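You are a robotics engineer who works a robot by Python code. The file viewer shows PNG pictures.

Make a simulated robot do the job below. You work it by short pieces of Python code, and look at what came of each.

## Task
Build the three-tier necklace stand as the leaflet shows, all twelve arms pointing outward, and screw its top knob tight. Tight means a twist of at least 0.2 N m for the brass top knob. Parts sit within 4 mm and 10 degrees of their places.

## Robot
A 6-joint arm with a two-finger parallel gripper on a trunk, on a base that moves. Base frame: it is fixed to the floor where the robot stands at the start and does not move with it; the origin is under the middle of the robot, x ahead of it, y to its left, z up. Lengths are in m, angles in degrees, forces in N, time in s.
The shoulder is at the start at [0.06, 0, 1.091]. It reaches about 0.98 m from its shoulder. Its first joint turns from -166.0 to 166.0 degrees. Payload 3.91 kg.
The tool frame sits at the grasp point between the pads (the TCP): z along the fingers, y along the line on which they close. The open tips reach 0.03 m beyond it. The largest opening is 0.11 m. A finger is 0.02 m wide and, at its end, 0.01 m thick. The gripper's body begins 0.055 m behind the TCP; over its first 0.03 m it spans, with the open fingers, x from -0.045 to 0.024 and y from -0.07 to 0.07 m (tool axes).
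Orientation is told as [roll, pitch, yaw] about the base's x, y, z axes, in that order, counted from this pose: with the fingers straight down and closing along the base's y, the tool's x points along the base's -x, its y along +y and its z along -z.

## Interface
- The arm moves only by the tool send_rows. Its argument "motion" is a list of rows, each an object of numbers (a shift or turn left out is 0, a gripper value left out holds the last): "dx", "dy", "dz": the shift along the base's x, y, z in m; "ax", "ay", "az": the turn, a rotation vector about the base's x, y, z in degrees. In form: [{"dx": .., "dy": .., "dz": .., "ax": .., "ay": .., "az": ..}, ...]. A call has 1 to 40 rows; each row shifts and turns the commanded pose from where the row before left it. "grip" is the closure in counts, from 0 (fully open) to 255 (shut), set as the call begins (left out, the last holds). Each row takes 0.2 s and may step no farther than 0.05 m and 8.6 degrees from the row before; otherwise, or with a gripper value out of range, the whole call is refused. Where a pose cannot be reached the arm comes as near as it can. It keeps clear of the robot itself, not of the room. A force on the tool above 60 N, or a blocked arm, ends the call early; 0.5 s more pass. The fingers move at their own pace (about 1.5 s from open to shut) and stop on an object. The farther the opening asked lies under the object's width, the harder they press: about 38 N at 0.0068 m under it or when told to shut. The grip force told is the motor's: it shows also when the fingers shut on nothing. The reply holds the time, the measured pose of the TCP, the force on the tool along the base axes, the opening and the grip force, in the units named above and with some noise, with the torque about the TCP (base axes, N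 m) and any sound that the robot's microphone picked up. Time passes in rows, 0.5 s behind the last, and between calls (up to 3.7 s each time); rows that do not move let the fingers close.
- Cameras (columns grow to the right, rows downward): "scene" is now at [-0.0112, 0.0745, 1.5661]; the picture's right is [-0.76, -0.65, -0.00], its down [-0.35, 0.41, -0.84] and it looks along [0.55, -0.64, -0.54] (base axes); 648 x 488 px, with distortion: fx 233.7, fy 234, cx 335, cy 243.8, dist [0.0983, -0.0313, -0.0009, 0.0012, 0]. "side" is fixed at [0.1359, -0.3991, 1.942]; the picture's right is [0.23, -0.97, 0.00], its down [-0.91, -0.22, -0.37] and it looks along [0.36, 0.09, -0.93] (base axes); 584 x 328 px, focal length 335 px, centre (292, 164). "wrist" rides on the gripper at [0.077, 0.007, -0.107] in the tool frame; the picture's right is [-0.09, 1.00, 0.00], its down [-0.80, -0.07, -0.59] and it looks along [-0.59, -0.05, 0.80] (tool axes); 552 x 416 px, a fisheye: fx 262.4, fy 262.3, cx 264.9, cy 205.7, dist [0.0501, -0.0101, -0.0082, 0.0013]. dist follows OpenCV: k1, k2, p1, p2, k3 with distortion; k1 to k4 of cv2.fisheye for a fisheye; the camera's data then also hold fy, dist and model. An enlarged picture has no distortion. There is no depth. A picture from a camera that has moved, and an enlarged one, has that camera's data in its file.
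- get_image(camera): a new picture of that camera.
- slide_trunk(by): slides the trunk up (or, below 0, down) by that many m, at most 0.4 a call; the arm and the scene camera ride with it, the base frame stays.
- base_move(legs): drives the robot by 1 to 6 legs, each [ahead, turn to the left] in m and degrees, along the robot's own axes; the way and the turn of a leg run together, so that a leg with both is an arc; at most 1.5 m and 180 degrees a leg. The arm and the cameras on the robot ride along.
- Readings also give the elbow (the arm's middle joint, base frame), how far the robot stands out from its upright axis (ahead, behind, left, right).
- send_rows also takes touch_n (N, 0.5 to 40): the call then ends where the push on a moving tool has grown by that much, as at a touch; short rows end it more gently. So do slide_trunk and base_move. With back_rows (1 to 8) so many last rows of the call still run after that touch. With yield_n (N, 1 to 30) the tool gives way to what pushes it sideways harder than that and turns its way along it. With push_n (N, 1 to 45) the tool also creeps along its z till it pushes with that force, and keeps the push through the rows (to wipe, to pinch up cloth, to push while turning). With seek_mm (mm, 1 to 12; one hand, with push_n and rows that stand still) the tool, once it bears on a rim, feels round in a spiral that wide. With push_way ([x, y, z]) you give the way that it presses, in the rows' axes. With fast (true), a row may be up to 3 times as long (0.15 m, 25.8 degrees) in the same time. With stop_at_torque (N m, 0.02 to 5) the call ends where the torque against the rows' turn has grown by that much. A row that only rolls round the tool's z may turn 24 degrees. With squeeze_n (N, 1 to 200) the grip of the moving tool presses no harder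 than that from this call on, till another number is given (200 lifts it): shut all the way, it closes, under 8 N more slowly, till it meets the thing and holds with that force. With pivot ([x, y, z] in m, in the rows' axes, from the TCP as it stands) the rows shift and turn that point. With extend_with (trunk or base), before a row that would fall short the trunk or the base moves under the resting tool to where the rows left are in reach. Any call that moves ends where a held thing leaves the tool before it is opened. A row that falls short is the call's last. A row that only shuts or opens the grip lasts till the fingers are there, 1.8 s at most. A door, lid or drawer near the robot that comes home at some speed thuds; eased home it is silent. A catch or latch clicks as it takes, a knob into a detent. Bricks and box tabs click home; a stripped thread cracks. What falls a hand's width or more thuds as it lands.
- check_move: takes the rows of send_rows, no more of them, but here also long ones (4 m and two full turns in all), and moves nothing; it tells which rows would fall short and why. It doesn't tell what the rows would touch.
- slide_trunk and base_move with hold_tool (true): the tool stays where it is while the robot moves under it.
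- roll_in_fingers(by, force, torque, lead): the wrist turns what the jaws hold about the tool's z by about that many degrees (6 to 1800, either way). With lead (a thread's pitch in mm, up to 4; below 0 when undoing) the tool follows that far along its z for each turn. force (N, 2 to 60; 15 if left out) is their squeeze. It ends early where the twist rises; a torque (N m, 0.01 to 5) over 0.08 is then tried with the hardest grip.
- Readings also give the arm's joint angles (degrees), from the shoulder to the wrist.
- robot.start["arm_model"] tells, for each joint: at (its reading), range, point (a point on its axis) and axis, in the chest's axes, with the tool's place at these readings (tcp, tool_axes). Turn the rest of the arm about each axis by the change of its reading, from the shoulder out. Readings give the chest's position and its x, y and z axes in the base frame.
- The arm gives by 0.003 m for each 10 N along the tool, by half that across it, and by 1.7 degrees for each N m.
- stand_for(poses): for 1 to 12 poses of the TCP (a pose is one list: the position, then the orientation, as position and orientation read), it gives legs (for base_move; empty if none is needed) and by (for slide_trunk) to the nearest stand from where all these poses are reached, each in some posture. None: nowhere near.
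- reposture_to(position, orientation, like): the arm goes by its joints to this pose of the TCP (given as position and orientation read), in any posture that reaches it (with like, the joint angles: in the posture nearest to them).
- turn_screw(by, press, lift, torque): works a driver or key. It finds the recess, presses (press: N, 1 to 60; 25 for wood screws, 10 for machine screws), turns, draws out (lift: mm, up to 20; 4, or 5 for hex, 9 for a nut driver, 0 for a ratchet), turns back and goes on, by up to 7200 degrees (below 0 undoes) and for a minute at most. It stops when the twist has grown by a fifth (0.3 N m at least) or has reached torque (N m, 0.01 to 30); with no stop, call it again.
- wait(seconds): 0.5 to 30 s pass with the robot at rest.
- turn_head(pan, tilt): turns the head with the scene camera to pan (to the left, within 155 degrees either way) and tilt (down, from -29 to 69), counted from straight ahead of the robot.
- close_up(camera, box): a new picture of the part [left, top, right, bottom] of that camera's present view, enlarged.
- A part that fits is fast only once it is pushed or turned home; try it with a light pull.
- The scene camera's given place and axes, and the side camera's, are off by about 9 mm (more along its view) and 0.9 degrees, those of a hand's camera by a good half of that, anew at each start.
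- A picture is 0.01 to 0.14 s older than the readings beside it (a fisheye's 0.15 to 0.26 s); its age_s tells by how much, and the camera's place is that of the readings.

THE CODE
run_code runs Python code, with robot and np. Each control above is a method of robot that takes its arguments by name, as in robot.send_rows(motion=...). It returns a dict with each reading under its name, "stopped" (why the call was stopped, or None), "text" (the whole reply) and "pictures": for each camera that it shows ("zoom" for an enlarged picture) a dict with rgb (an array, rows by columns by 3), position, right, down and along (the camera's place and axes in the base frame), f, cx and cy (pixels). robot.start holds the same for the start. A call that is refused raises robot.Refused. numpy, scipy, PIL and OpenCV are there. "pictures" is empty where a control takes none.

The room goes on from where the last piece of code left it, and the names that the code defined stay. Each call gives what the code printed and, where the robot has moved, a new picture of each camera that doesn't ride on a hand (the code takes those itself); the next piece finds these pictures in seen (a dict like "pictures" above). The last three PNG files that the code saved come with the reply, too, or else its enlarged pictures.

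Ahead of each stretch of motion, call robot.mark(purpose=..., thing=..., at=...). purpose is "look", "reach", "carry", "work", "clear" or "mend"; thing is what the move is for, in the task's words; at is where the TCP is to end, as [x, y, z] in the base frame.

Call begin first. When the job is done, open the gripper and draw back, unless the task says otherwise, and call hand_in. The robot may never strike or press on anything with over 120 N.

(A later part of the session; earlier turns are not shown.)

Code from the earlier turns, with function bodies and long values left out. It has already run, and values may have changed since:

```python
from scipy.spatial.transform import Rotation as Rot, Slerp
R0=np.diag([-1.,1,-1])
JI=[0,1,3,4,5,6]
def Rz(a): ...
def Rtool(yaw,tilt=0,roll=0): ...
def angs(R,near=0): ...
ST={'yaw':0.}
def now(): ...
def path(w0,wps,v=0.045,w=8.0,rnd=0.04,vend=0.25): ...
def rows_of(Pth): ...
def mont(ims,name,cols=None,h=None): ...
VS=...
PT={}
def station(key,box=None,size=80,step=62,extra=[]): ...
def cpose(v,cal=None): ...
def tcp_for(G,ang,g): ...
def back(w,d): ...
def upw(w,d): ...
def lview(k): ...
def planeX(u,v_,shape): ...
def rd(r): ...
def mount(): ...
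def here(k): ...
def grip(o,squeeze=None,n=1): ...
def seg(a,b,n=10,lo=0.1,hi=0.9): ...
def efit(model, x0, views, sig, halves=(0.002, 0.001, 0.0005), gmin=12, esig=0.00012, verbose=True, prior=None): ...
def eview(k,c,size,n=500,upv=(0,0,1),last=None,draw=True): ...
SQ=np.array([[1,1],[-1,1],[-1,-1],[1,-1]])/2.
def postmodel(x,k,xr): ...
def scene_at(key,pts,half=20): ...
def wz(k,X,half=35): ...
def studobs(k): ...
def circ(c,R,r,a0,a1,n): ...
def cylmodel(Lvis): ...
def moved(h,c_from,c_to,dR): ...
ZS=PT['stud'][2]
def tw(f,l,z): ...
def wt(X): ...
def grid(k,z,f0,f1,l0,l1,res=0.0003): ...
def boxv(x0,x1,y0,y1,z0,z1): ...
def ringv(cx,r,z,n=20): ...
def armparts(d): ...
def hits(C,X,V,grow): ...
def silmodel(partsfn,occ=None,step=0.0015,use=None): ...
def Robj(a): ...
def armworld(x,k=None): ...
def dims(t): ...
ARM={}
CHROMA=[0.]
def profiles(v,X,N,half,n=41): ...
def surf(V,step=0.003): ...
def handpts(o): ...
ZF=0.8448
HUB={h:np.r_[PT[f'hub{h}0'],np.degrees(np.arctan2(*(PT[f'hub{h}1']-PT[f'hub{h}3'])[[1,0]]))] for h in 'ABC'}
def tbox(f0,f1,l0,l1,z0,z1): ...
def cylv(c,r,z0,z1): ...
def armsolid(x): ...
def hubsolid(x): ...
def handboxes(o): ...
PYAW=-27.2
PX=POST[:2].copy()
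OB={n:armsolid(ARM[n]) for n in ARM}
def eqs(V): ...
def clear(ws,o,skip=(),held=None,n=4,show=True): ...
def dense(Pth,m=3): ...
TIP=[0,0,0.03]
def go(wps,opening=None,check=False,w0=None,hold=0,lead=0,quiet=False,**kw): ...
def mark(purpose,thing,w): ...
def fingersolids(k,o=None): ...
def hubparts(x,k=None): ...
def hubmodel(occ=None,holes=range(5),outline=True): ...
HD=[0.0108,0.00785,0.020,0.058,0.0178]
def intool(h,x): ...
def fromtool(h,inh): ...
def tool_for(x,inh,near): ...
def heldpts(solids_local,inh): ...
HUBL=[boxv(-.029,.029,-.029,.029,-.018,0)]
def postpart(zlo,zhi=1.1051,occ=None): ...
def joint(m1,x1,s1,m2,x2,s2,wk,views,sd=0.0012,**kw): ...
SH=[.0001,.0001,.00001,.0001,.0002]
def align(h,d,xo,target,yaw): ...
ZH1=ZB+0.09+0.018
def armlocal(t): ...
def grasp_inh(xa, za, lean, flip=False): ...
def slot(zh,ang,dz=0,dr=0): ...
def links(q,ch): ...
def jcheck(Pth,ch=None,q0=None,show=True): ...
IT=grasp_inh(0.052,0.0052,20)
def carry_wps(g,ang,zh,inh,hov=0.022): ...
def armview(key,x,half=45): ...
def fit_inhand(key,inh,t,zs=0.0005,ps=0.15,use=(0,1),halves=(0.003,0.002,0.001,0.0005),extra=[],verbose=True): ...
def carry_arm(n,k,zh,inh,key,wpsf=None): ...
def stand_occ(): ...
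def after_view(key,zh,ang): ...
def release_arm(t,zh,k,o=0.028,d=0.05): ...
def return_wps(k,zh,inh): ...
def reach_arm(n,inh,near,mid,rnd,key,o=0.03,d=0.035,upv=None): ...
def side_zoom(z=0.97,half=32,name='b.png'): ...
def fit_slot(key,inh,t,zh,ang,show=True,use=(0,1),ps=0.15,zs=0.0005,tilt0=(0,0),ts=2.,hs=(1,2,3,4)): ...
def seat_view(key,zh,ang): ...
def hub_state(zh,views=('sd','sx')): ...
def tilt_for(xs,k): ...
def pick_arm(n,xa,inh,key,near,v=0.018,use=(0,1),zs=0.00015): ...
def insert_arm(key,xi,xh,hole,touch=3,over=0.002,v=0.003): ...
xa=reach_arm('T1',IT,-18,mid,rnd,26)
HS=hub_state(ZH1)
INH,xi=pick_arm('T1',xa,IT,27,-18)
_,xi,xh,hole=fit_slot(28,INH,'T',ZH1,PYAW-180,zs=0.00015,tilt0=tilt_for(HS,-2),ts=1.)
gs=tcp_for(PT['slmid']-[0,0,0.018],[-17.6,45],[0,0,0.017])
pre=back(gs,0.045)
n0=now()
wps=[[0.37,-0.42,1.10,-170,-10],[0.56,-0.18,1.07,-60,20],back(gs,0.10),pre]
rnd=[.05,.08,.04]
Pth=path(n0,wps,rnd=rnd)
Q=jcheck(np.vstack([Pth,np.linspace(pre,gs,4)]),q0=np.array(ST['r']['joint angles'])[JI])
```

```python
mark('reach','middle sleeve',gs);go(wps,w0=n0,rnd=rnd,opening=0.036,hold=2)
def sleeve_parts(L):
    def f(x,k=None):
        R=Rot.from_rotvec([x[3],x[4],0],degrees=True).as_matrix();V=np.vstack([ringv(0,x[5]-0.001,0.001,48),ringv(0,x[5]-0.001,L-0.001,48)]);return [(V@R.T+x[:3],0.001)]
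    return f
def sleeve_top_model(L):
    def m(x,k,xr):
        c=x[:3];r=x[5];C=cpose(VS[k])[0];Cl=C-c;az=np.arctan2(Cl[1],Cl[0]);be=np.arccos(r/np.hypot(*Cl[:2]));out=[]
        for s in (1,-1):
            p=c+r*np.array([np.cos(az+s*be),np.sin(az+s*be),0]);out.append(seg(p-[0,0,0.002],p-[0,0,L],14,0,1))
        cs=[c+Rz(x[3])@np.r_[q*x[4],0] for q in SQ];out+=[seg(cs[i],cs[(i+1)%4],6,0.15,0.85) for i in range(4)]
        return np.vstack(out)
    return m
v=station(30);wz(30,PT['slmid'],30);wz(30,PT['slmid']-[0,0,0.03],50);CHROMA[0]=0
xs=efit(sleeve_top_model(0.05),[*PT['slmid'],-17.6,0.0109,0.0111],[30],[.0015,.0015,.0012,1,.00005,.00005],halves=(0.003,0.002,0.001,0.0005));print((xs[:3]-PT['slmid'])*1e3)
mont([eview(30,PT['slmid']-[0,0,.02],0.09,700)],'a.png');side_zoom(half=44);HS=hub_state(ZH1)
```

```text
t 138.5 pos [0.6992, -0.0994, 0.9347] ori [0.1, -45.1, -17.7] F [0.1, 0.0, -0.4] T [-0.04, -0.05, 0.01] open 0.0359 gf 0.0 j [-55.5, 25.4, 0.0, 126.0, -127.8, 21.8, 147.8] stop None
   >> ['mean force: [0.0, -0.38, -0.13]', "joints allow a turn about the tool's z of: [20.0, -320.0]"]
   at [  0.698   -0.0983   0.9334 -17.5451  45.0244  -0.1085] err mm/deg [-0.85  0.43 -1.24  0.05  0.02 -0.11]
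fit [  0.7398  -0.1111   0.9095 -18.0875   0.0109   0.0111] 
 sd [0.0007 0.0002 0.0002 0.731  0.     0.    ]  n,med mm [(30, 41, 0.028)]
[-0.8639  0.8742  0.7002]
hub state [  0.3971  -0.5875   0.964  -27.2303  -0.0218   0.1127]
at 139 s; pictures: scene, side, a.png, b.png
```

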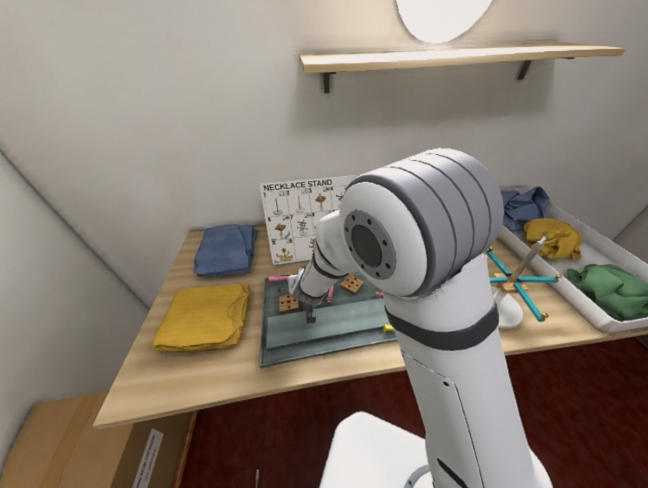

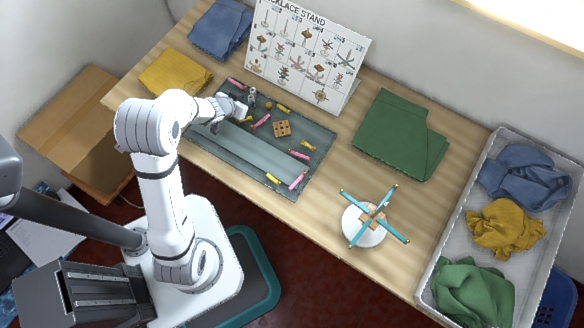

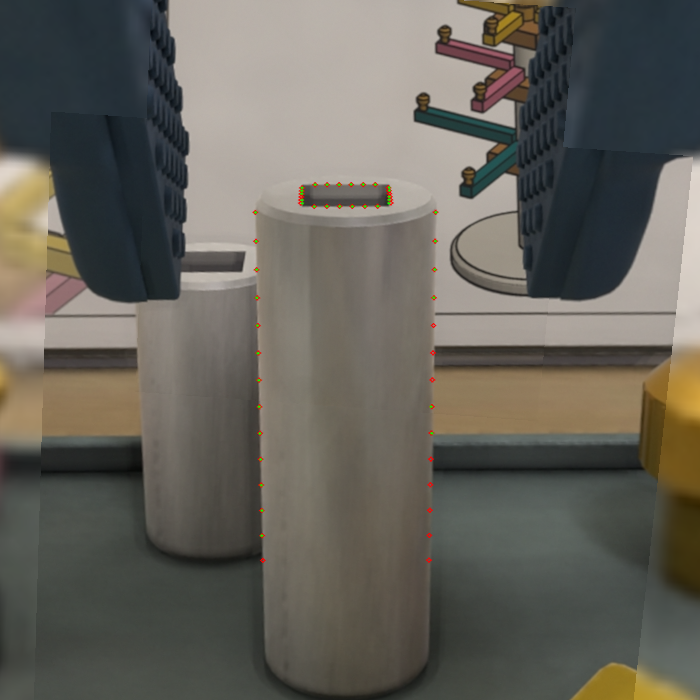

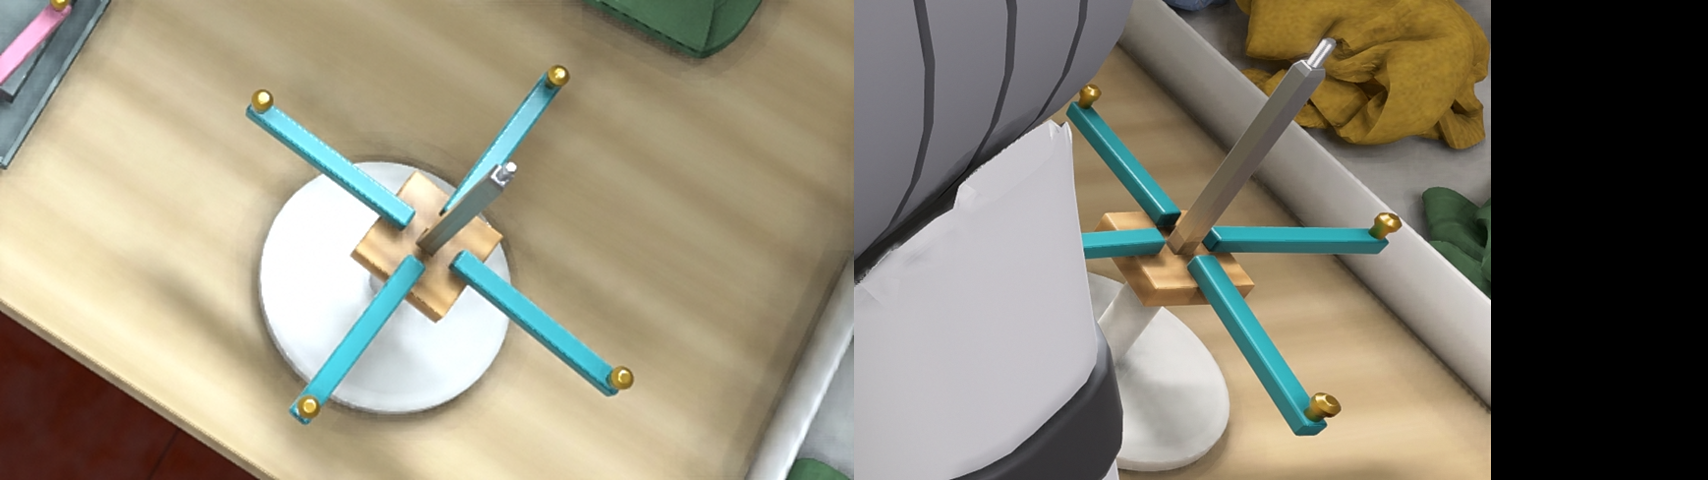

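```python
def sleeve_cycle(name,label,xs,L,gd,key,zseat):
    gs=tcp_for(xs[:3]-[0,0,gd],[-17.7,45],[0,0,0.017]);go([gs],v=0.02,quiet=True);r=grip(0);assert 0.019<r['opening']<0.023
    n0=now();inh=intool(n0,np.r_[gs[:3]+Rtool(*gs[3:])@[0,0,0.017]-[0,0,L-gd],-17.7,0,0]);print('in hand',inh[0]*1e3)
    inh=(Rtool(0,n0[4]).T@[0,0,-(L-gd)]+[0,0,0.017],Rtool(0,n0[4]).T)
    OB.pop(name);hov=tool_for(np.r_[PX,ZS+0.014,PYAW,0,0],inh,-27)
    wps=[upw(n0,0.10),[0.62,-0.24,1.16,-22,45],upw(hov,0.02)+np.r_[0.02,0.04,0,0,0,0],hov];rnd=[0.05,0.12,0.03]
    Pth=path(n0,wps,rnd=rnd);Q=jcheck(Pth,q0=np.array(ST['r']['joint angles'])[JI]);c=clear(dense(Pth,2)[5:],0.022,held=heldpts([boxv(-.011,.011,-.011,.011,0,L)],inh))
    seat=tool_for(np.r_[PX,zseat,PYAW,0,0],inh,-27);clear(np.linspace(hov,seat,6),0.04);assert c>0.005 and Q[:,4].min()>8
    mark('carry',label,seat);go(wps,w0=n0,rnd=rnd,hold=2)
    v=station(key);zb=ZS+0.014
    wz(key,[*PX,zb+0.02],50);wz(key,[*PX,zb-0.005],35);wz(key,[*PX,1.10],35);wz(key,[*PX,1.05],45)
    scene_at('s%d'%key,[[*PX,z] for z in (zb+0.02,1.11,1.06)],half=26)
    return inh
def sleeve_fit(key,inh,Lvis,zlo):
    CHROMA[0]=0;b0=fromtool(here(key),inh)
    xc,xp,d=joint(cylmodel(Lvis),np.r_[b0[:3],0,0,0.0111],[.003,.003,.003,.7,.7,.0001],postpart(zlo),[*PX,PYAW],[.001,.001,.3],key,[key,'s%d'%key],sd=0.0015,halves=(0.0035,0.0025,0.0015,0.0008,0.0005),gmin=8)
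    print('sleeve-post',(xc[:2]-xp[:2])*1e3,'gap',xc[2]-ZS,'tilt',xc[3:5],'post',xp,'d',d*1e3)
    mont([eview(k,[*PX,1.13],0.1,600) for k in (key,'s%d'%key)],'a.png');return xc,xp,d
INH=sleeve_cycle('mid','middle sleeve',xs,0.065,0.018,31,ZH1)
xc,xp,d=sleeve_fit(31,INH,0.026,1.03)
```

```text
t 140.6 pos [0.7299, -0.1099, 0.9055] ori [0.1, -45.1, -17.7] F [0.4, 0.3, -0.1] T [0.01, 0.04, 0.03] open 0.0208 gf 38.4 j [-53.8, 31.7, 0.0, 121.0, -133.2, 22.1, 151.9] stop None
   >> ['mean force: [0.17, 0.01, -0.1]', "joints allow a turn about the tool's z of: [20.0, -320.0]"]
in hand [34.8911  1.4968 48.5333]
  n 20 jmin [ -54.  -10.  106. -133.   14.  -74.] jmax [ 26.  32. 124.  47.  46. 152.] maxstep [ 7.  5.  4. 17.  4. 20.] err 0.0000 forearm-post 0.209
  clear: held-post 13.6@35, held-short 19.3@0, held-knob 32.2@0, held-Y2 36.2@0
  clear: body-post 14.3@5, f--post 15.0@2, f+-post 15.0@3, f--onT0 16.7@5
t 145.1 pos [0.3871, -0.5832, 1.2019] ori [0.5, -45.0, -27.4] F [0.0, 0.4, -0.6] T [0.02, -0.01, 0.02] open 0.021 gf 38.0 j [26.2, 4.1, 0.0, 105.9, 46.1, 46.7, -73.3] stop None
   >> ['mean force: [-0.41, -0.46, -0.35]', "joints allow a turn about the tool's z of: [240.0, -100.0]"]
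   at [  0.387   -0.5814   1.2007 -27.2601  44.782    0.1936] err mm/deg [ 0.66  0.71  2.58 -0.06 -0.36  0.19]
fit [  0.3951  -0.5855   1.1414   0.3203   0.085    0.0112   0.397   -0.5874 -27.2157   0.001   -0.0003  -0.    ] 
 sd [0.0001 0.0001 0.0001 0.2067 0.1727 0.     0.     0.0001 0.2104 0.0002 0.0002 0.0002]  n,med mm [(31, 115, 0.032), ('s31', 125, 0.042)]
sleeve-post [-1.9495  1.93  ] gap 0.016306731471385172 tilt [0.3203 0.085 ] post [  0.397   -0.5874 -27.2157] d [ 1.0383 -0.2691 -0.0293]
at 145 s; pictures: scene, side, a.png
```

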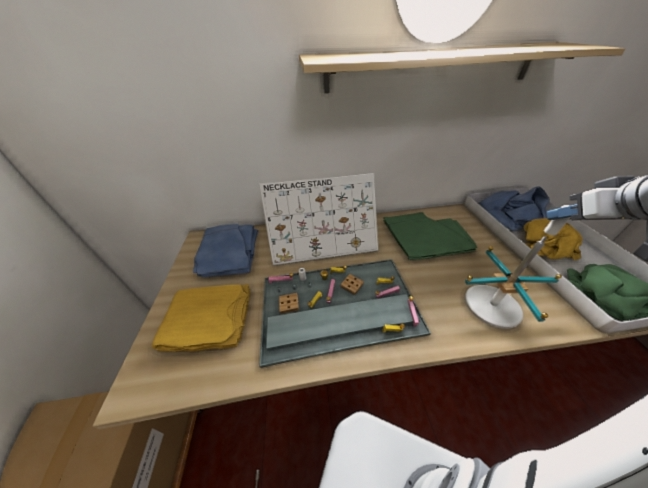

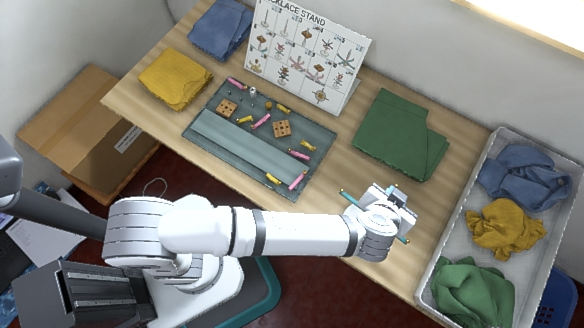

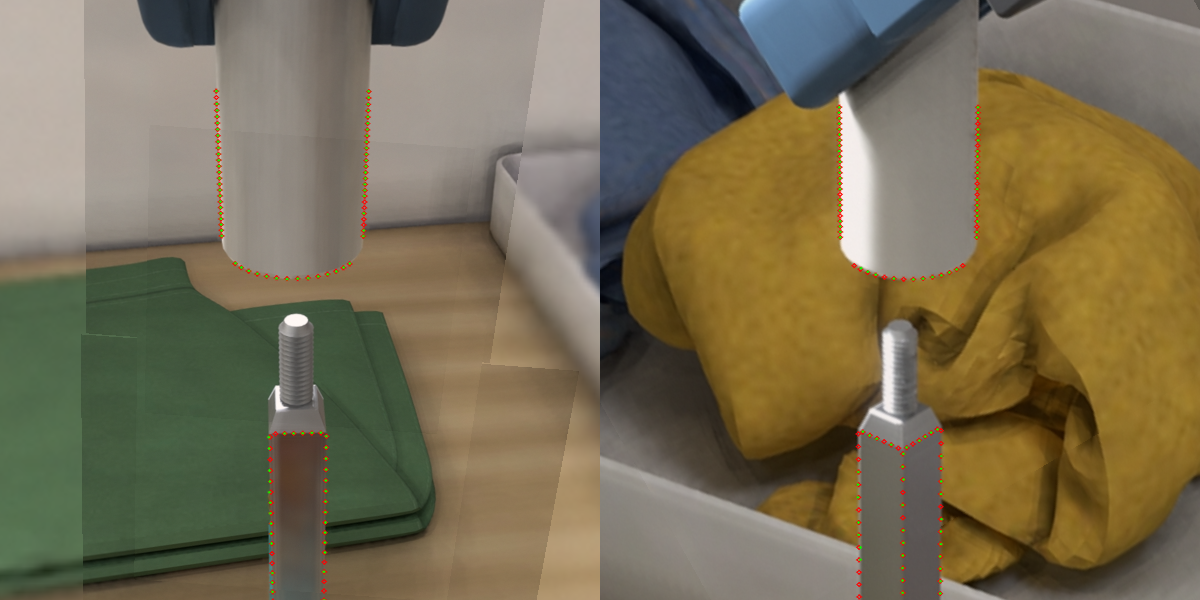

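```python
def sleeve_down(key,xc,xp,d,zseat):
    h=here(key);h[:3]-=d;dR=Rot.from_rotvec([-xc[3],-xc[4],0],degrees=True).as_matrix();dR=Rz(PYAW-angs(dR@Rtool(*h[3:]),h[3])[0])@dR
    w1=moved(h,xc[:3],[*xp[:2],ZS+0.003],dR);w2=upw(w1,zseat-0.004-ZS-0.003)
    r=go([w1,w2],w0=h,v=0.0055,w=1,rnd=0.002,vend=0.4,touch_n=5,hold=2);print('went down',(here(key)[2]-now()[2])*1e3,'needed',(xc[2]-zseat)*1e3)
    k2=key+1;station(k2);wz(k2,[*PX,zseat+0.01],55);scene_at('s%d'%k2,[[*PX,zseat+0.015]],half=30)
    mont([eview(k,[*PX,zseat+0.02],0.11,600,draw=False) for k in (k2,'s%d'%k2)],'a.png')
sleeve_down(31,xc,xp,d,ZH1)
```

```text
t 153.3 pos [0.3864, -0.5821, 1.0256] ori [-0.1, -45.2, -27.6] F [1.0, -0.2, 1.5] T [0.01, -0.02, 0.0] open 0.021 gf 37.6 j [26.1, 16.0, 0.0, 121.2, 76.6, 32.5, -111.6] stop stopped in row 36: the force on the tool changed by as much as was asked; the commanded pose now lies on the row's line, as far along as the tool got
   >> ["joints allow a turn about the tool's z of: [280.0, -60.0]", "stopped in row 36: the force on the tool changed by as much as was asked; the commanded pose now lies on the row's line, as far along as the tool got"]
   at [  0.3882  -0.5823   1.0247 -27.2048  45.225   -0.2217] err mm/deg [ 0.38  0.46  5.48 -0.    0.22 -0.07]
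went down 175.9569329718298 needed 177.4305862050467
at 153 s; pictures: scene, side, a.png
```

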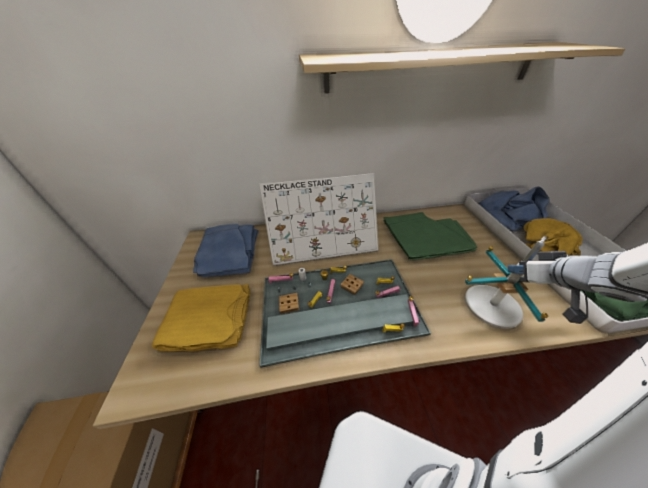

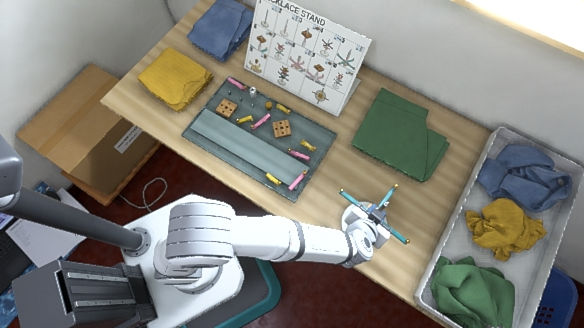

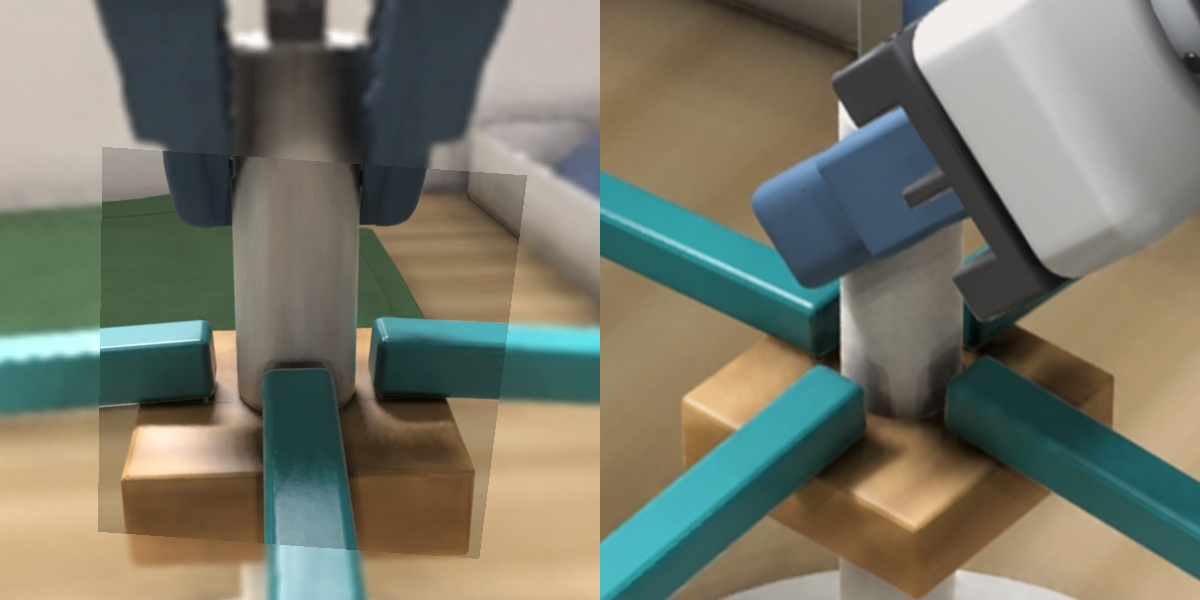

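```python
ZH2=ZH1+0.065+0.018;ZH3=ZH2+0.045+0.018
OB['mid_on']=[cylv(PX,.011,ZH1,ZH1+.065)];OB['pins'].append(cylv(PT['slmid'],.005,ZF,ZF+.02))
hb=HUB['B'];n0=now();c1=back(n0,0.06)
for yw in (hb[3],hb[3]-90):
    gh=tcp_for(hb[:3]+Rz(yw)@[-0.011,0,-0.0105],[yw,25],TIP);print(yw);clear(np.linspace(back(gh,0.06),gh,7),0.07,n=7)
    wps=[[0.46,-0.42,1.07,-27+(yw+27)*.3,36],back(gh,0.11),back(gh,0.045)];Pth=path(c1,wps,rnd=[.08,.05]);jcheck(np.vstack([Pth,gh]),q0=np.array(ST['r']['joint angles'])[JI]);clear(dense(Pth,2),0.07)
    inh=intool(gh,np.r_[hb[:3],yw,0,0]);clear([tool_for(np.r_[PX,ZH2,PYAW,0,0],inh,-27)],0.075)
```

```text
25.55982956614604
  clear: f+-floor 2.0@6, f--floor 2.0@6, f--hubB 6.0@6, f+-hubB 6.0@5, f+-platform 17.7@6, f--Y3 23.7@6, f--P2 39.3@5
  n 15 jmin [ -25.    2.  118.   40.   23. -105.] jmax [ 30.  31. 129.  68.  37. -84.] maxstep [6. 6. 2. 8. 4. 7.] err 0.0000 forearm-post 0.148
  clear: f--post 9.0@5, f--mid_on 14.5@5, f+-platform 25.8@28, f+-hubB 26.1@28
  clear: body-post 6.5@0, f--mid_on 26.6@0, f+-mid_on 26.6@0, f--post 32.5@0
-64.44017043385396
  clear: f+-P3 0.1@6, f+-floor 2.0@6, f--floor 2.0@6, f--hubB 6.0@6, f+-hubB 6.0@4, f--platform 17.1@6, f+-knob 32.3@6
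  n 16 jmin [ -48.   -3.  115.  -50.   14. -105.] jmax [ 30.  33. 134.  68.  37. 104.] maxstep [ 9.  5.  4. 30.  6. 39.] err 0.0000 forearm-post 0.153
  clear: f--post 12.3@5, f+-P3 16.4@30, f--mid_on 16.9@4, f--platform 25.8@30
  clear: body-post 6.5@0, f--mid_on 26.6@0, f+-mid_on 26.6@0, f--post 32.5@0
at 153 s; pictures: none, as the robot has not moved
```

```python
def hub_reach(hn,yw,tilt,off,depth,key,label,mid,rnd):
    hb=HUB[hn];gh=tcp_for(hb[:3]+Rz(yw)@[-off,0,-depth],[yw,tilt],TIP);n0=now();wps=mid+[back(gh,0.11),back(gh,0.045)];rnd=rnd+[.05]
    Pth=path(n0,wps,rnd=rnd);jcheck(np.vstack([Pth,gh]),q0=np.array(ST['r']['joint angles'])[JI]);c=clear(dense(Pth,2),0.07);clear(np.linspace(back(gh,0.045),gh,5),0.07);assert c>0.005
    mark('reach',label,gh);go(wps,w0=n0,rnd=rnd,opening=0.07,hold=2)
    station(key);wz(key,hb[:3],58);wz(key,hb[:3],38);CHROMA[0]=0.4
    x0=np.r_[hb[:3],yw,0,0,HD];xb=efit(hubmodel(fingersolids),x0,[key],[.0015]*3+[.3,.15,.15]+SH,halves=(0.004,0.003,0.002,0.001,0.0005),verbose=False)
    print('found',(xb-x0)[:6]*[1e3,1e3,1e3,1,1,1],efit.last['M'][0][1].sum());mont([eview(key,xb[:3],0.095,600)],'a.png');return xb
mark('clear','middle sleeve',c1);go([c1],opening=0.07,lead=2,vend=0.6,v=0.03,quiet=True)
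xb=hub_reach('B',HUB['B'][3],28,0.011,0.0102,33,'second hub',[[0.46,-0.42,1.07,-11,36]],[.08]);side_zoom(z=1.0,half=44)
```

```text
n 15 jmin [ -24.    2.  119.   47.   24. -109.] jmax [ 30.  31. 129.  68.  37. -87.] maxstep [6. 6. 2. 8. 3. 7.] err 0.0000 forearm-post 0.148
  clear: f--post 8.0@5, f--mid_on 14.4@5, f+-platform 24.6@28, f+-hubB 24.8@28
  clear: f+-floor 1.8@4, f--floor 1.8@4, f--hubB 6.0@4, f+-hubB 6.0@3
t 159.1 pos [0.6254, -0.2622, 0.9186] ori [0.0, -27.8, 25.6] F [-0.3, -0.2, 0.9] T [-0.01, 0.01, -0.01] open 0.0696 gf 0.1 j [-21.9, 25.0, 0.0, 121.5, 56.1, 26.5, -102.0] stop None
   >> ['mean force: [-0.06, -0.42, -0.09]', "joints allow a turn about the tool's z of: [270.0, -70.0]"]
   at [ 0.6261 -0.261   0.9174 25.7266 27.7815 -0.1744] err mm/deg [-2.14  1.31 -0.16  0.17 -0.22 -0.17]
found [-0.4265  1.3108  1.256  -0.0375  0.1812 -0.0562] 89
at 159 s; pictures: scene, side, a.png, b.png
```

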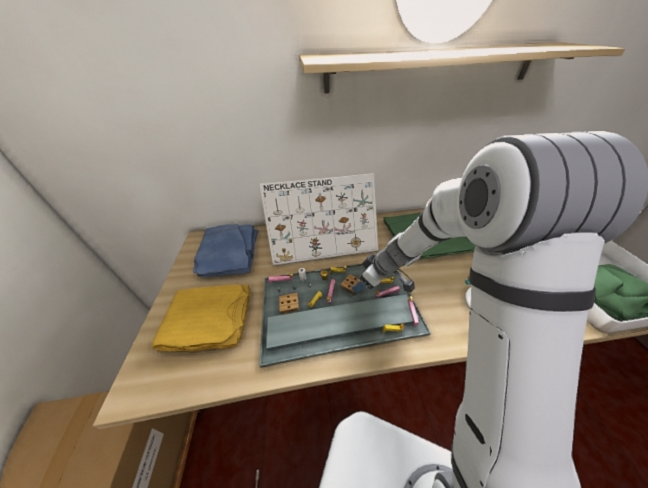

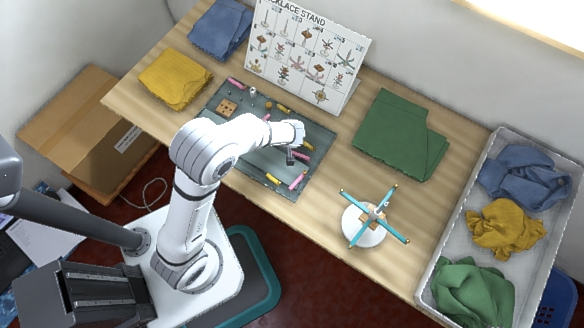

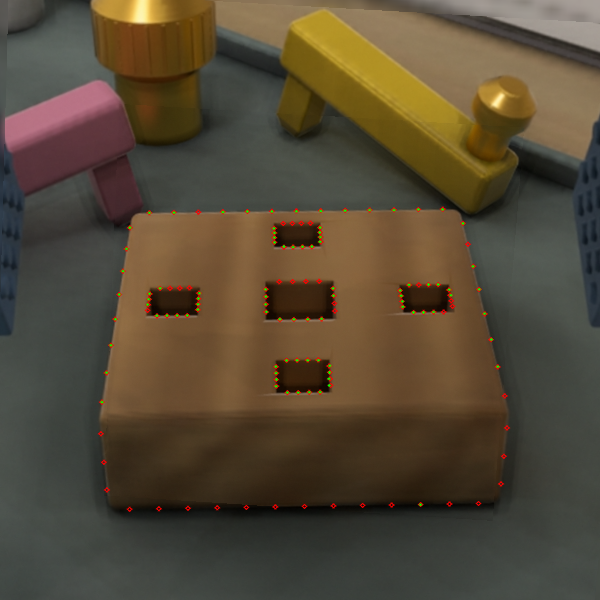

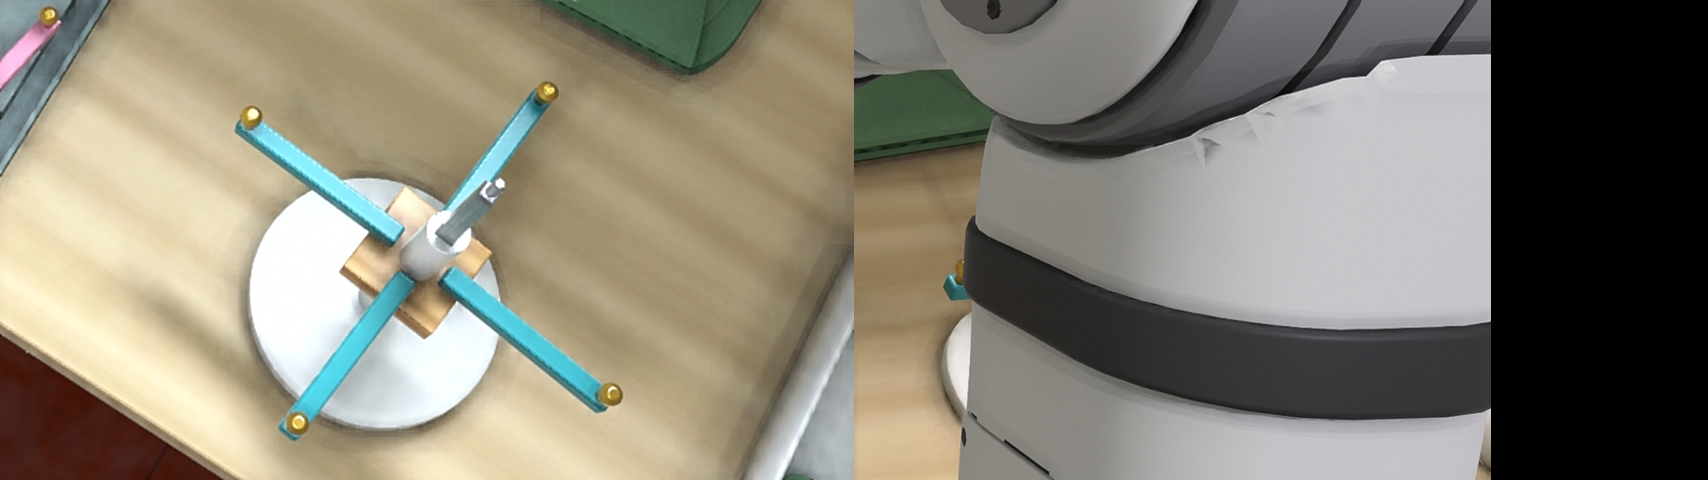

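```python
def hub_cycle(hn,xb,tilt,off,depth,key,label,zh,zlo,mid):
    gh=tcp_for(xb[:3]+Rz(xb[3])@[-off,0,-depth],[xb[3],tilt],TIP);go([gh],v=0.02,quiet=True);r=grip(0);assert 0.055<r['opening']<0.059
    station(key);wz(key,xb[:3],62);wz(key,xb[:3],42);CHROMA[0]=0.4
    xh=efit(hubmodel(fingersolids),np.r_[xb[:4],0,0,HD],[key],[.002]*3+[1,.5,.5]+SH,halves=(0.003,0.002,0.001,0.0005),verbose=False)
    inh=intool(here(key),xh);print('in hand',inh[0]*1e3,Rot.from_matrix(R0@inh[1]).as_euler('ZYX',degrees=True))
    OB.pop('hub'+hn);n0=now();hov=tool_for(np.r_[PX,ZS+0.010+0.018,PYAW,0,0],inh,-27)
    wps=[upw(n0,0.06),mid,upw(hov,0.02)+np.r_[0.025,0.03,0,0,0,0],hov];rnd=[0.03,0.1,0.03]
    Pth=path(n0,wps,rnd=rnd);Q=jcheck(Pth,q0=np.array(ST['r']['joint angles'])[JI]);c=clear(dense(Pth,2)[4:],0.057,held=heldpts(HUBL,inh))
    seat=tool_for(np.r_[PX,zh,PYAW,0,0],inh,-27);c2=clear(np.linspace(hov,seat,8),0.072);assert c>0.005 and c2>0.005 and Q[:,4].min()>8
    mark('carry',label,seat);go(wps,w0=n0,rnd=rnd,hold=2);key+=1
    station(key);wz(key,[*PX,1.15],62);wz(key,[*PX,1.153],42);wz(key,[*PX,1.10],35);wz(key,[*PX,1.06],45)
    scene_at('s%d'%key,[[*PX,z] for z in (1.15,1.10,1.06)],half=28);return inh
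def hub_fit(key,inh,zlo):
    CHROMA[0]=0;x0=np.r_[fromtool(here(key),inh),HD]
    xh=efit(hubmodel(fingersolids),x0,[key],[.002]*3+[1,.5,.5]+SH,halves=(0.002,0.001,0.0005),verbose=False);print('slip in hand',(xh-x0)[:6]*[1e3,1e3,1e3,1,1,1])
    FSk=fingersolids(key);hs=[V for V,r in hubparts(xh)]
    xh2,xp,d=joint(hubmodel(lambda k:FSk),xh,[.002]*3+[1,.5,.5]+SH,postpart(zlo,occ=lambda k:hs),[*PX,PYAW],[.001,.001,.3],key,[key,'s%d'%key],halves=(0.003,0.0025,0.0015,0.0008,0.0005),gmin=9)
    print('hub-post',(xh2[:2]-xp[:2])*1e3,'post',xp,'d',d*1e3);mont([eview(k,[*PX,1.125],0.11,600) for k in (key,'s%d'%key)],'a.png');return xh2,xp,d
INH=hub_cycle('B',xb,28,0.011,0.0098,34,'second hub',ZH2,1.04,[0.52,-0.42,1.13,-8,28])
xh2,xp,d=hub_fit(35,INH,1.04)
```

```text
t 161.6 pos [0.6473, -0.2524, 0.8795] ori [0.4, -28.3, 25.4] F [0.0, -0.7, 0.5] T [-0.01, 0.01, 0.0] open 0.0575 gf 37.9 j [-23.9, 31.2, 0.0, 119.3, 64.8, 24.0, -109.5] stop None
   >> ['mean force: [-0.35, 0.0, 0.29]', "joints allow a turn about the tool's z of: [280.0, -60.0]"]
in hand [-13.9855   0.03    25.431 ] [-0.0491 28.5118 -0.2576]
  n 16 jmin [ -24.    2.  102.   23.   24. -109.] jmax [ 23.  31. 120.  65.  53. -51.] maxstep [5. 4. 3. 7. 3. 8.] err 0.0000 forearm-post 0.192
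  clear: held-post 9.6@28, f--post 19.8@26, held-P3 22.4@0, held-Y1 23.9@0
  clear: body-post 8.2@7, f+-mid_on 25.1@7, f--mid_on 25.1@7, f+-post 30.7@6
t 165.4 pos [0.3751, -0.5782, 1.1702] ori [0.2, -28.6, -27.5] F [0.1, -0.5, -0.4] T [0.0, 0.0, -0.01] open 0.0575 gf 37.6 j [23.1, 7.2, 0.0, 101.4, 24.9, 53.1, -56.4] stop None
   >> ['mean force: [-0.26, -0.24, -0.64]', "joints allow a turn about the tool's z of: [220.0, -110.0]"]
   at [  0.3743  -0.5759   1.1689 -27.3104  28.3873   0.1395] err mm/deg [-0.9   0.74  0.09 -0.03 -0.12 -0.13]
slip in hand [ 0.3473 -0.1968 -0.1892  0.0316  0.0309  0.0084]
fit [  0.3971  -0.5888   1.1535 -27.2847   0.0427  -0.1264   0.0109   0.0079   0.02     0.0578   0.018    0.397   -0.5875 -27.1344  -0.0006   0.0016  -0.0006] 
 sd [0.0001 0.0001 0.0001 0.0781 0.0705 0.0855 0.0001 0.     0.     0.0001 0.0001 0.     0.0001 0.2146 0.0001 0.0001 0.0001]  n,med mm [(35, 143, 0.035), ('s35', 92, 0.062)]
hub-post [ 0.0929 -1.3199] post [  0.397   -0.5875 -27.1344] d [-0.5682  1.5705 -0.5874]
at 165 s; pictures: scene, side, a.png
```

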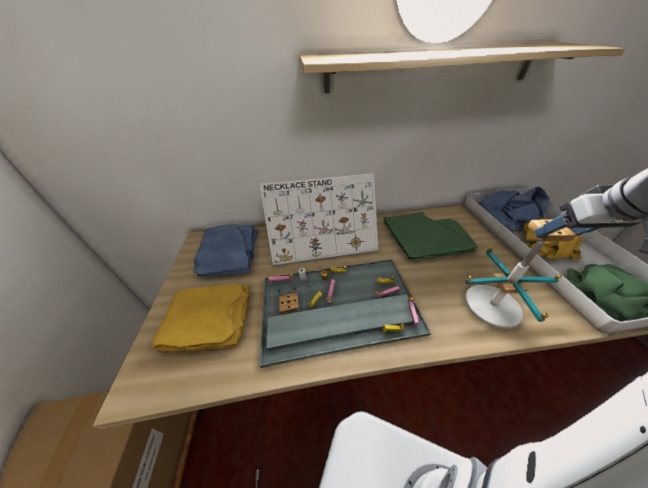

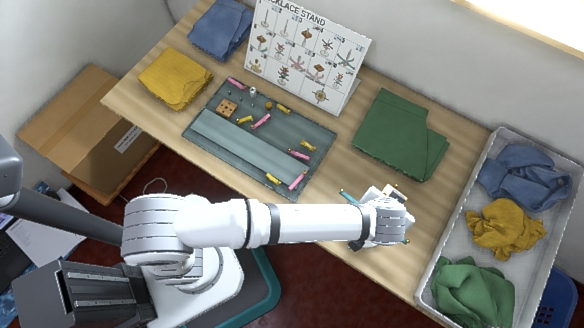

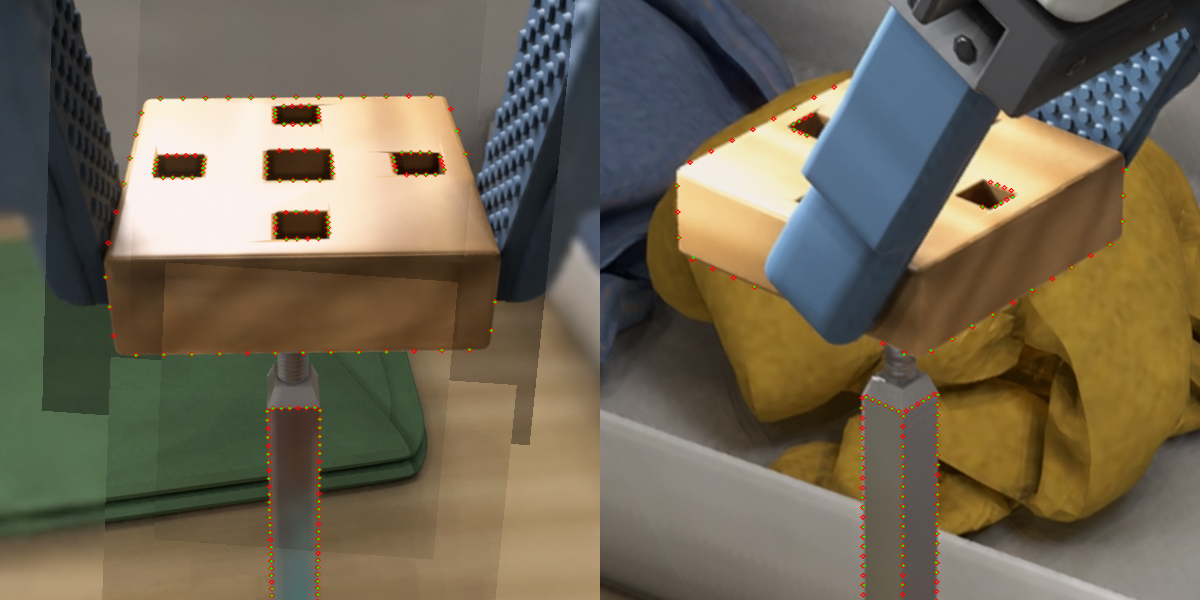

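```python
def hub_down(key,xh2,xp,d,zh):
    h,w1=align(here(key),d,xh2,[*xp[:2],ZS+0.018+0.002],PYAW);w2=upw(w1,(zh-0.004)-(ZS+0.02))
    go([w1,w2],w0=h,v=0.005,w=1,rnd=0.002,vend=0.4,touch_n=5,hold=2);print('went down',(here(key)[2]-now()[2])*1e3,'needed',(xh2[2]-zh)*1e3)
    k2=key+1;station(k2);wz(k2,[*PX,zh],62);wz(k2,[*PX,zh+.03],45);scene_at('s%d'%k2,[[*PX,zh],[*PX,1.1]],half=30)
    mont([eview(k,[*PX,zh],0.12,600,draw=False) for k in (k2,'s%d'%k2)],'a.png')
hub_down(35,xh2,xp,d,ZH2)
```

```text
t 171.0 pos [0.3734, -0.5759, 1.0641] ori [0.7, -28.9, -27.8] F [-0.2, 0.3, 0.9] T [-0.01, 0.02, 0.0] open 0.0575 gf 37.9 j [23.3, 12.5, 0.0, 112.1, 33.2, 39.2, -67.6] stop stopped in row 26: the force on the tool changed by as much as was asked; the commanded pose now lies on the row's line, as far along as the tool got
   >> ["joints allow a turn about the tool's z of: [240.0, -100.0]", "stopped in row 26: the force on the tool changed by as much as was asked; the commanded pose now lies on the row's line, as far along as the tool got"]
   at [  0.3748  -0.5754   1.0625 -27.5705  28.88     0.609 ] err mm/deg [ 0.06  0.79  3.51 -0.28  0.45  0.33]
went down 106.42503629145428 needed 106.49923598605682
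at 171 s; pictures: scene, side, a.png
```

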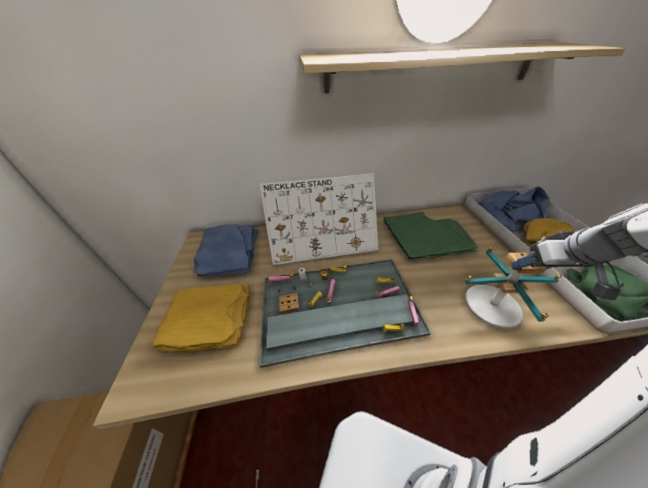

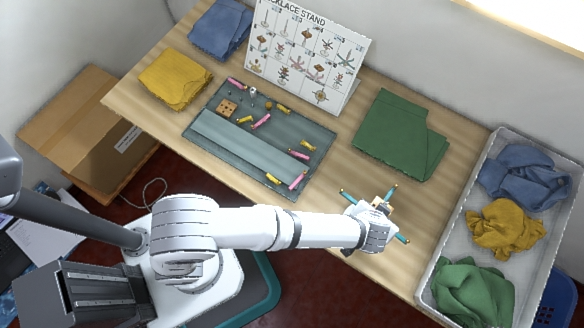

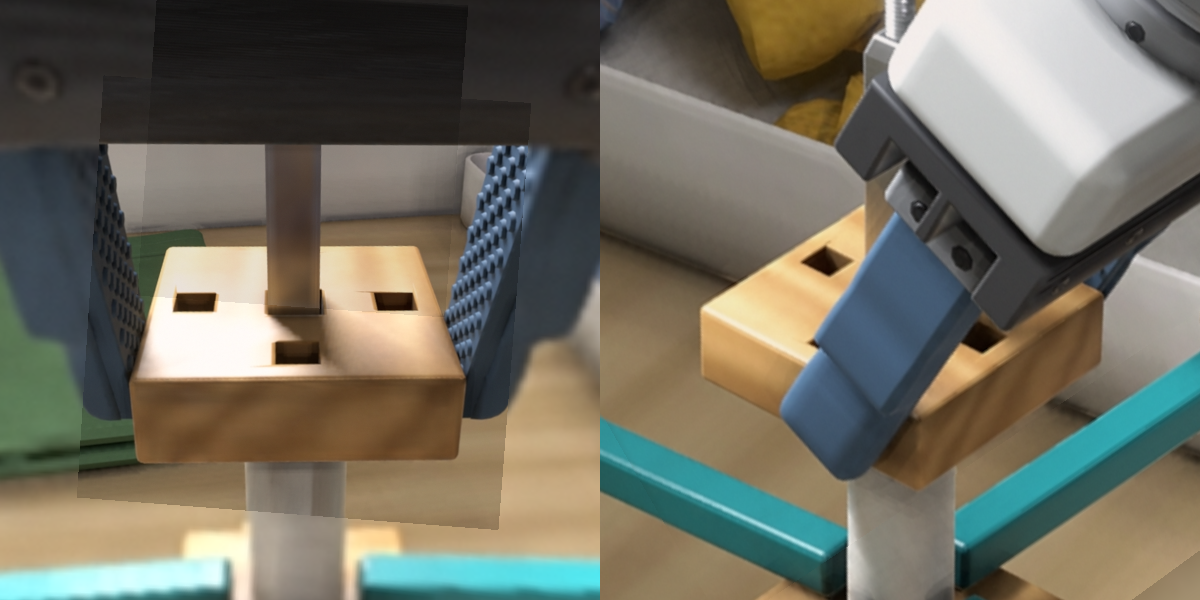

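```python
OB['hub2']=hubsolid(np.r_[PX,ZH2,PYAW])
for k in (0,1,-1,-2):
    x=np.r_[slot(ZH1+0.0006,PYAW+90*k),dims('T')];x[4]=3.6;OB['onT%d'%k]=armsolid(x)
IP=grasp_inh(0.032,0.0048,18);IP4=grasp_inh(0.032,0.005,18)
def carry2(g,ang,zh,inh,hov=0.022):
    H=tool_for(slot(zh,ang,hov),inh,ang);up1=upw(g,0.06)
    def S_(a,dz,dr): return tool_for(slot(zh,a,dz,dr),inh,a)
    k=int(round((ang-PYAW)/90));top_=max(ZS+0.015+0.022-zh,0.06)
    if k==1: mid=[S_(ang,0.06,0.04)];rnd=[.03,.05]
    if k==0: mid=[S_(ang,0.06,0.02)+np.r_[.03,.05,0,6,0,0]];rnd=[.03,.05]
    if k==-1:
        a=S_(ang,top_,0.0);a[:2]=PX+[0.07,0.07];a[3]+=35;mid=[a,S_(ang,top_,0.008)];rnd=[.03,.06,.03]
    if k==-2: mid=[S_(ang,0.06,0.02)+np.r_[.03,.06,0,-0,0,0]];mid[0][3]+=10;rnd=[.03,.05]
    return [up1]+mid+[H],rnd
PLAN2=[('P3',1,141),('P2',0,76),('P4',-1,-29),('P1',-2,-105)]
for dz in (1.04,1.10):
    print('chest z',dz)
    for n,k,near in PLAN2:
        g=tool_for(ARM[n],IP,near);ang=PYAW+90*k;wps,rnd=carry2(g,ang,ZH2,IP);Pth=path(g,wps,rnd=rnd);print(n)
        Q=jcheck(Pth,(np.array([0.1071,-0.0596,dz]),-48.75));print('  at pick',np.round(Q[0]))
        if dz==1.04:
            clear(dense(Pth,2)[4:],0.012,skip=(n,),held=heldpts(armlocal('P'),IP));clear([tool_for(slot(ZH2,ang),IP,ang)],0.028);clear(np.linspace(back(g,.04),g,5),0.026,n=6)
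```

```text
chest z 1.04
P3
  n 16 jmin [ -51.    8.  101.  -76.   20. -104.] jmax [  2.  30. 122. -19.  63. -67.] maxstep [ 5.  4.  4. 10.  4.  9.] err 0.0000 forearm-post 0.153
  at pick [-51.  30. 122. -76.  20. -67.]
  clear: held-hub2 7.0@28, held-post 9.0@28, held-Y2 17.9@0, held-platform 23.3@0
  clear: f+-hub2 13.5@0, f--hub2 13.5@0, f--mid_on 33.9@0, f+-mid_on 33.9@0
  clear: f--Y2 2.5@4, f+-P3 7.0@3, f--P3 7.0@4, f--floor 7.9@4, f+-floor 8.1@4, f+-platform 25.9@3
P2
  n 18 jmin [-36.  26.  61. -48.  43. -58.] jmax [  7.  39. 116.  -9.  98. -29.] maxstep [3. 3. 6. 5. 5. 4.] err 0.0000 forearm-post 0.139
  at pick [-36.  33. 116. -48.  43. -50.]
  clear: held-hub2 7.0@32, held-post 9.0@32, held-platform 21.1@0, held-mid_on 25.0@32
  clear: f+-hub2 13.5@0, f--hub2 13.5@0, f--mid_on 33.9@0, f+-mid_on 33.9@0
  clear: f+-platform -3.0@4, f--P2 7.0@4, f+-P2 7.0@4, f+-floor 7.6@4, f--floor 7.8@4, f--Y3 13.7@4
P4
  n 17 jmin [-15.  21.  57.  -2.  54.  -4.] jmax [ 24.  34. 113.  13. 103.  45.] maxstep [4. 3. 7. 2. 6. 5.] err 0.0000 forearm-post 0.148
  at pick [-15.  30. 113.  -2.  54.  -4.]
  clear: held-hub2 7.0@30, held-post 9.0@30, held-mid_on 25.0@30, held-platform 25.4@0
  clear: f+-hub2 13.5@0, f--hub2 13.5@0, f--mid_on 33.9@0, f+-mid_on 33.9@0
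  clear: f+-platform 1.6@4, f--platform 3.9@4, f--P4 7.0@4, f+-P4 7.0@3, f--rimR 11.9@4, f+-floor 18.6@4
P1
  n 21 jmin [-45.  -1.  80.  16.  42.  75.] jmax [ 23.  50. 121.  40.  56. 127.] maxstep [5. 6. 8. 2. 4. 3.] err 0.0000 forearm-post 0.153
  at pick [-45.  50.  81.  40.  50.  75.]
  clear: held-hub2 7.0@38, held-post 9.0@38, held-short 14.7@1, held-mid_on 25.0@38
  clear: f+-hub2 13.5@0, f--hub2 13.5@0, f--mid_on 33.9@0, f+-mid_on 33.9@0
  clear: f+-rimB 0.9@4, f+-P1 7.0@4, f--P1 7.0@3, f+-floor 7.6@4, f--floor 7.6@4, f--pins 15.7@4
chest z 1.1
P3
  n 16 jmin [ -51.   12.  107.  263.   20. -460.] jmax [   2.   38.  124.  339.   55. -405.] maxstep [ 5.  5.  4. 13.  4. 11.] err 0.0000 forearm-post 0.153
  at pick [ -51.   38.  121.  263.   20. -405.]
P2
  n 18 jmin [-36.  31.  68. -55.  38. -52.] jmax [  7.  40. 116.  -9.  90. -27.] maxstep [3. 3. 5. 6. 4. 4.] err 0.0000 forearm-post 0.147
  at pick [-36.  40. 115. -55.  38. -41.]
P4
  n 17 jmin [-15.  24.  66.  -2.  47.  -4.] jmax [ 24.  37. 114.  13.  94.  43.] maxstep [4. 3. 6. 2. 6. 5.] err 0.0000 forearm-post 0.152
  at pick [-15.  37. 114.  -2.  47.  -3.]
P1
  n 21 jmin [-45.   3.  80.  19.  35.  71.] jmax [ 23.  55. 126.  43.  49. 123.] maxstep [5. 5. 8. 3. 4. 4.] err 0.0000 forearm-post 0.153
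  at pick [-45.  55.  80.  43.  47.  71.]
at 171 s; pictures: none, as the robot has not moved
```

```python
def scan(n,near,xs,zs,leans,o,flip=False):
    for xa_ in xs:
        for za in zs:
            for ln in leans:
                inh=grasp_inh(xa_,za,ln,flip);g=tool_for(ARM[n],inh,near);print(n,xa_,za,ln,end='')
                clear(np.linspace(back(g,.03),g,3),o,skip=(n,),n=3)
for n,k,near in PLAN2: scan(n,near,(0.016,0.022,0.03),(0.005,),(20,),0.020)
```

```text
P3 0.016 0.005 20  clear: f--floor 11.2@2, f+-floor 11.3@2, f--Y2 14.1@2
P3 0.022 0.005 20  clear: f--Y2 9.9@2, f--floor 10.0@2, f+-floor 10.1@2
P3 0.03 0.005 20  clear: f--Y2 3.8@2, f--floor 8.3@2, f+-floor 8.4@2
P2 0.016 0.005 20  clear: f+-platform 0.9@2, f+-floor 11.0@2, f--floor 11.1@2
P2 0.022 0.005 20  clear: f+-platform 0.5@2, f+-floor 9.7@2, f--floor 9.8@2
P2 0.03 0.005 20  clear: f+-platform -0.1@2, f+-floor 8.0@2, f--floor 8.1@2
P4 0.016 0.005 20  clear: f+-platform 1.5@2, f--platform 1.5@2, f--rimR 11.8@2
P4 0.022 0.005 20  clear: f+-platform 1.4@2, f--platform 1.5@2, f--rimR 11.8@2
P4 0.03 0.005 20  clear: f+-platform 1.4@2, f--platform 1.6@2, f--rimR 11.8@2
P1 0.016 0.005 20  clear: f+-rimB 4.3@2, f+-floor 11.0@2, f--floor 11.0@2
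P1 0.022 0.005 20  clear: f+-rimB 3.0@2, f+-floor 9.7@2, f--floor 9.7@2
P1 0.03 0.005 20  clear: f+-rimB 1.2@2, f+-floor 7.9@2, f--floor 8.0@2
at 171 s; pictures: none, as the robot has not moved
```

```python
IP=grasp_inh(0.021,0.005,20)
n0=now();c1=back(n0,0.05);c1[:2]-=Rz(PYAW)[:2,0]*0.02
mark('clear','second hub',c1);go([c1],opening=0.075,lead=2,vend=0.6,v=0.03,quiet=True)
xa=reach_arm('P3',IP,141,[[0.40,-0.42,1.12,10,10]],[0.08],37,o=0.022);side_zoom(z=1.02,half=44)
```

```text
n 27 jmin [-54.   0. 114. -74.  22. -89.] jmax [ 28.  25. 125.  31.  62. -68.] maxstep [4. 3. 1. 9. 4. 6.] err 0.0000 forearm-post 0.172
  clear: f--Y2 9.6@54, f+-platform 28.4@54, f--pins 30.3@54, f--hub2 30.6@0
  clear: f+-P3 5.0@4, f--P3 5.0@4, f--floor 10.2@4, f--Y2 10.2@3
t 179.2 pos [0.6627, -0.1498, 0.9172] ori [0.1, 32.5, 140.3] F [1.1, 0.0, 0.3] T [0.0, -0.03, 0.01] open 0.0216 gf 0.1 j [-52.0, 25.4, 0.0, 123.1, -73.6, 22.5, -69.5] stop None
   >> ['mean force: [0.03, 0.22, -0.11]', "joints allow a turn about the tool's z of: [240.0, -100.0]"]
   at [  0.6625  -0.1487   0.916  140.5623 -32.5509   0.2521] err mm/deg [ 1.76  0.65  0.62 -0.18 -0.34  0.02]
found [-1.4968  1.3877  0.2936  0.086  -0.0041  0.0153] n 56 sd [0.0464 0.0487 0.2002]
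at 179 s; pictures: scene, side, a.png, b.png
```

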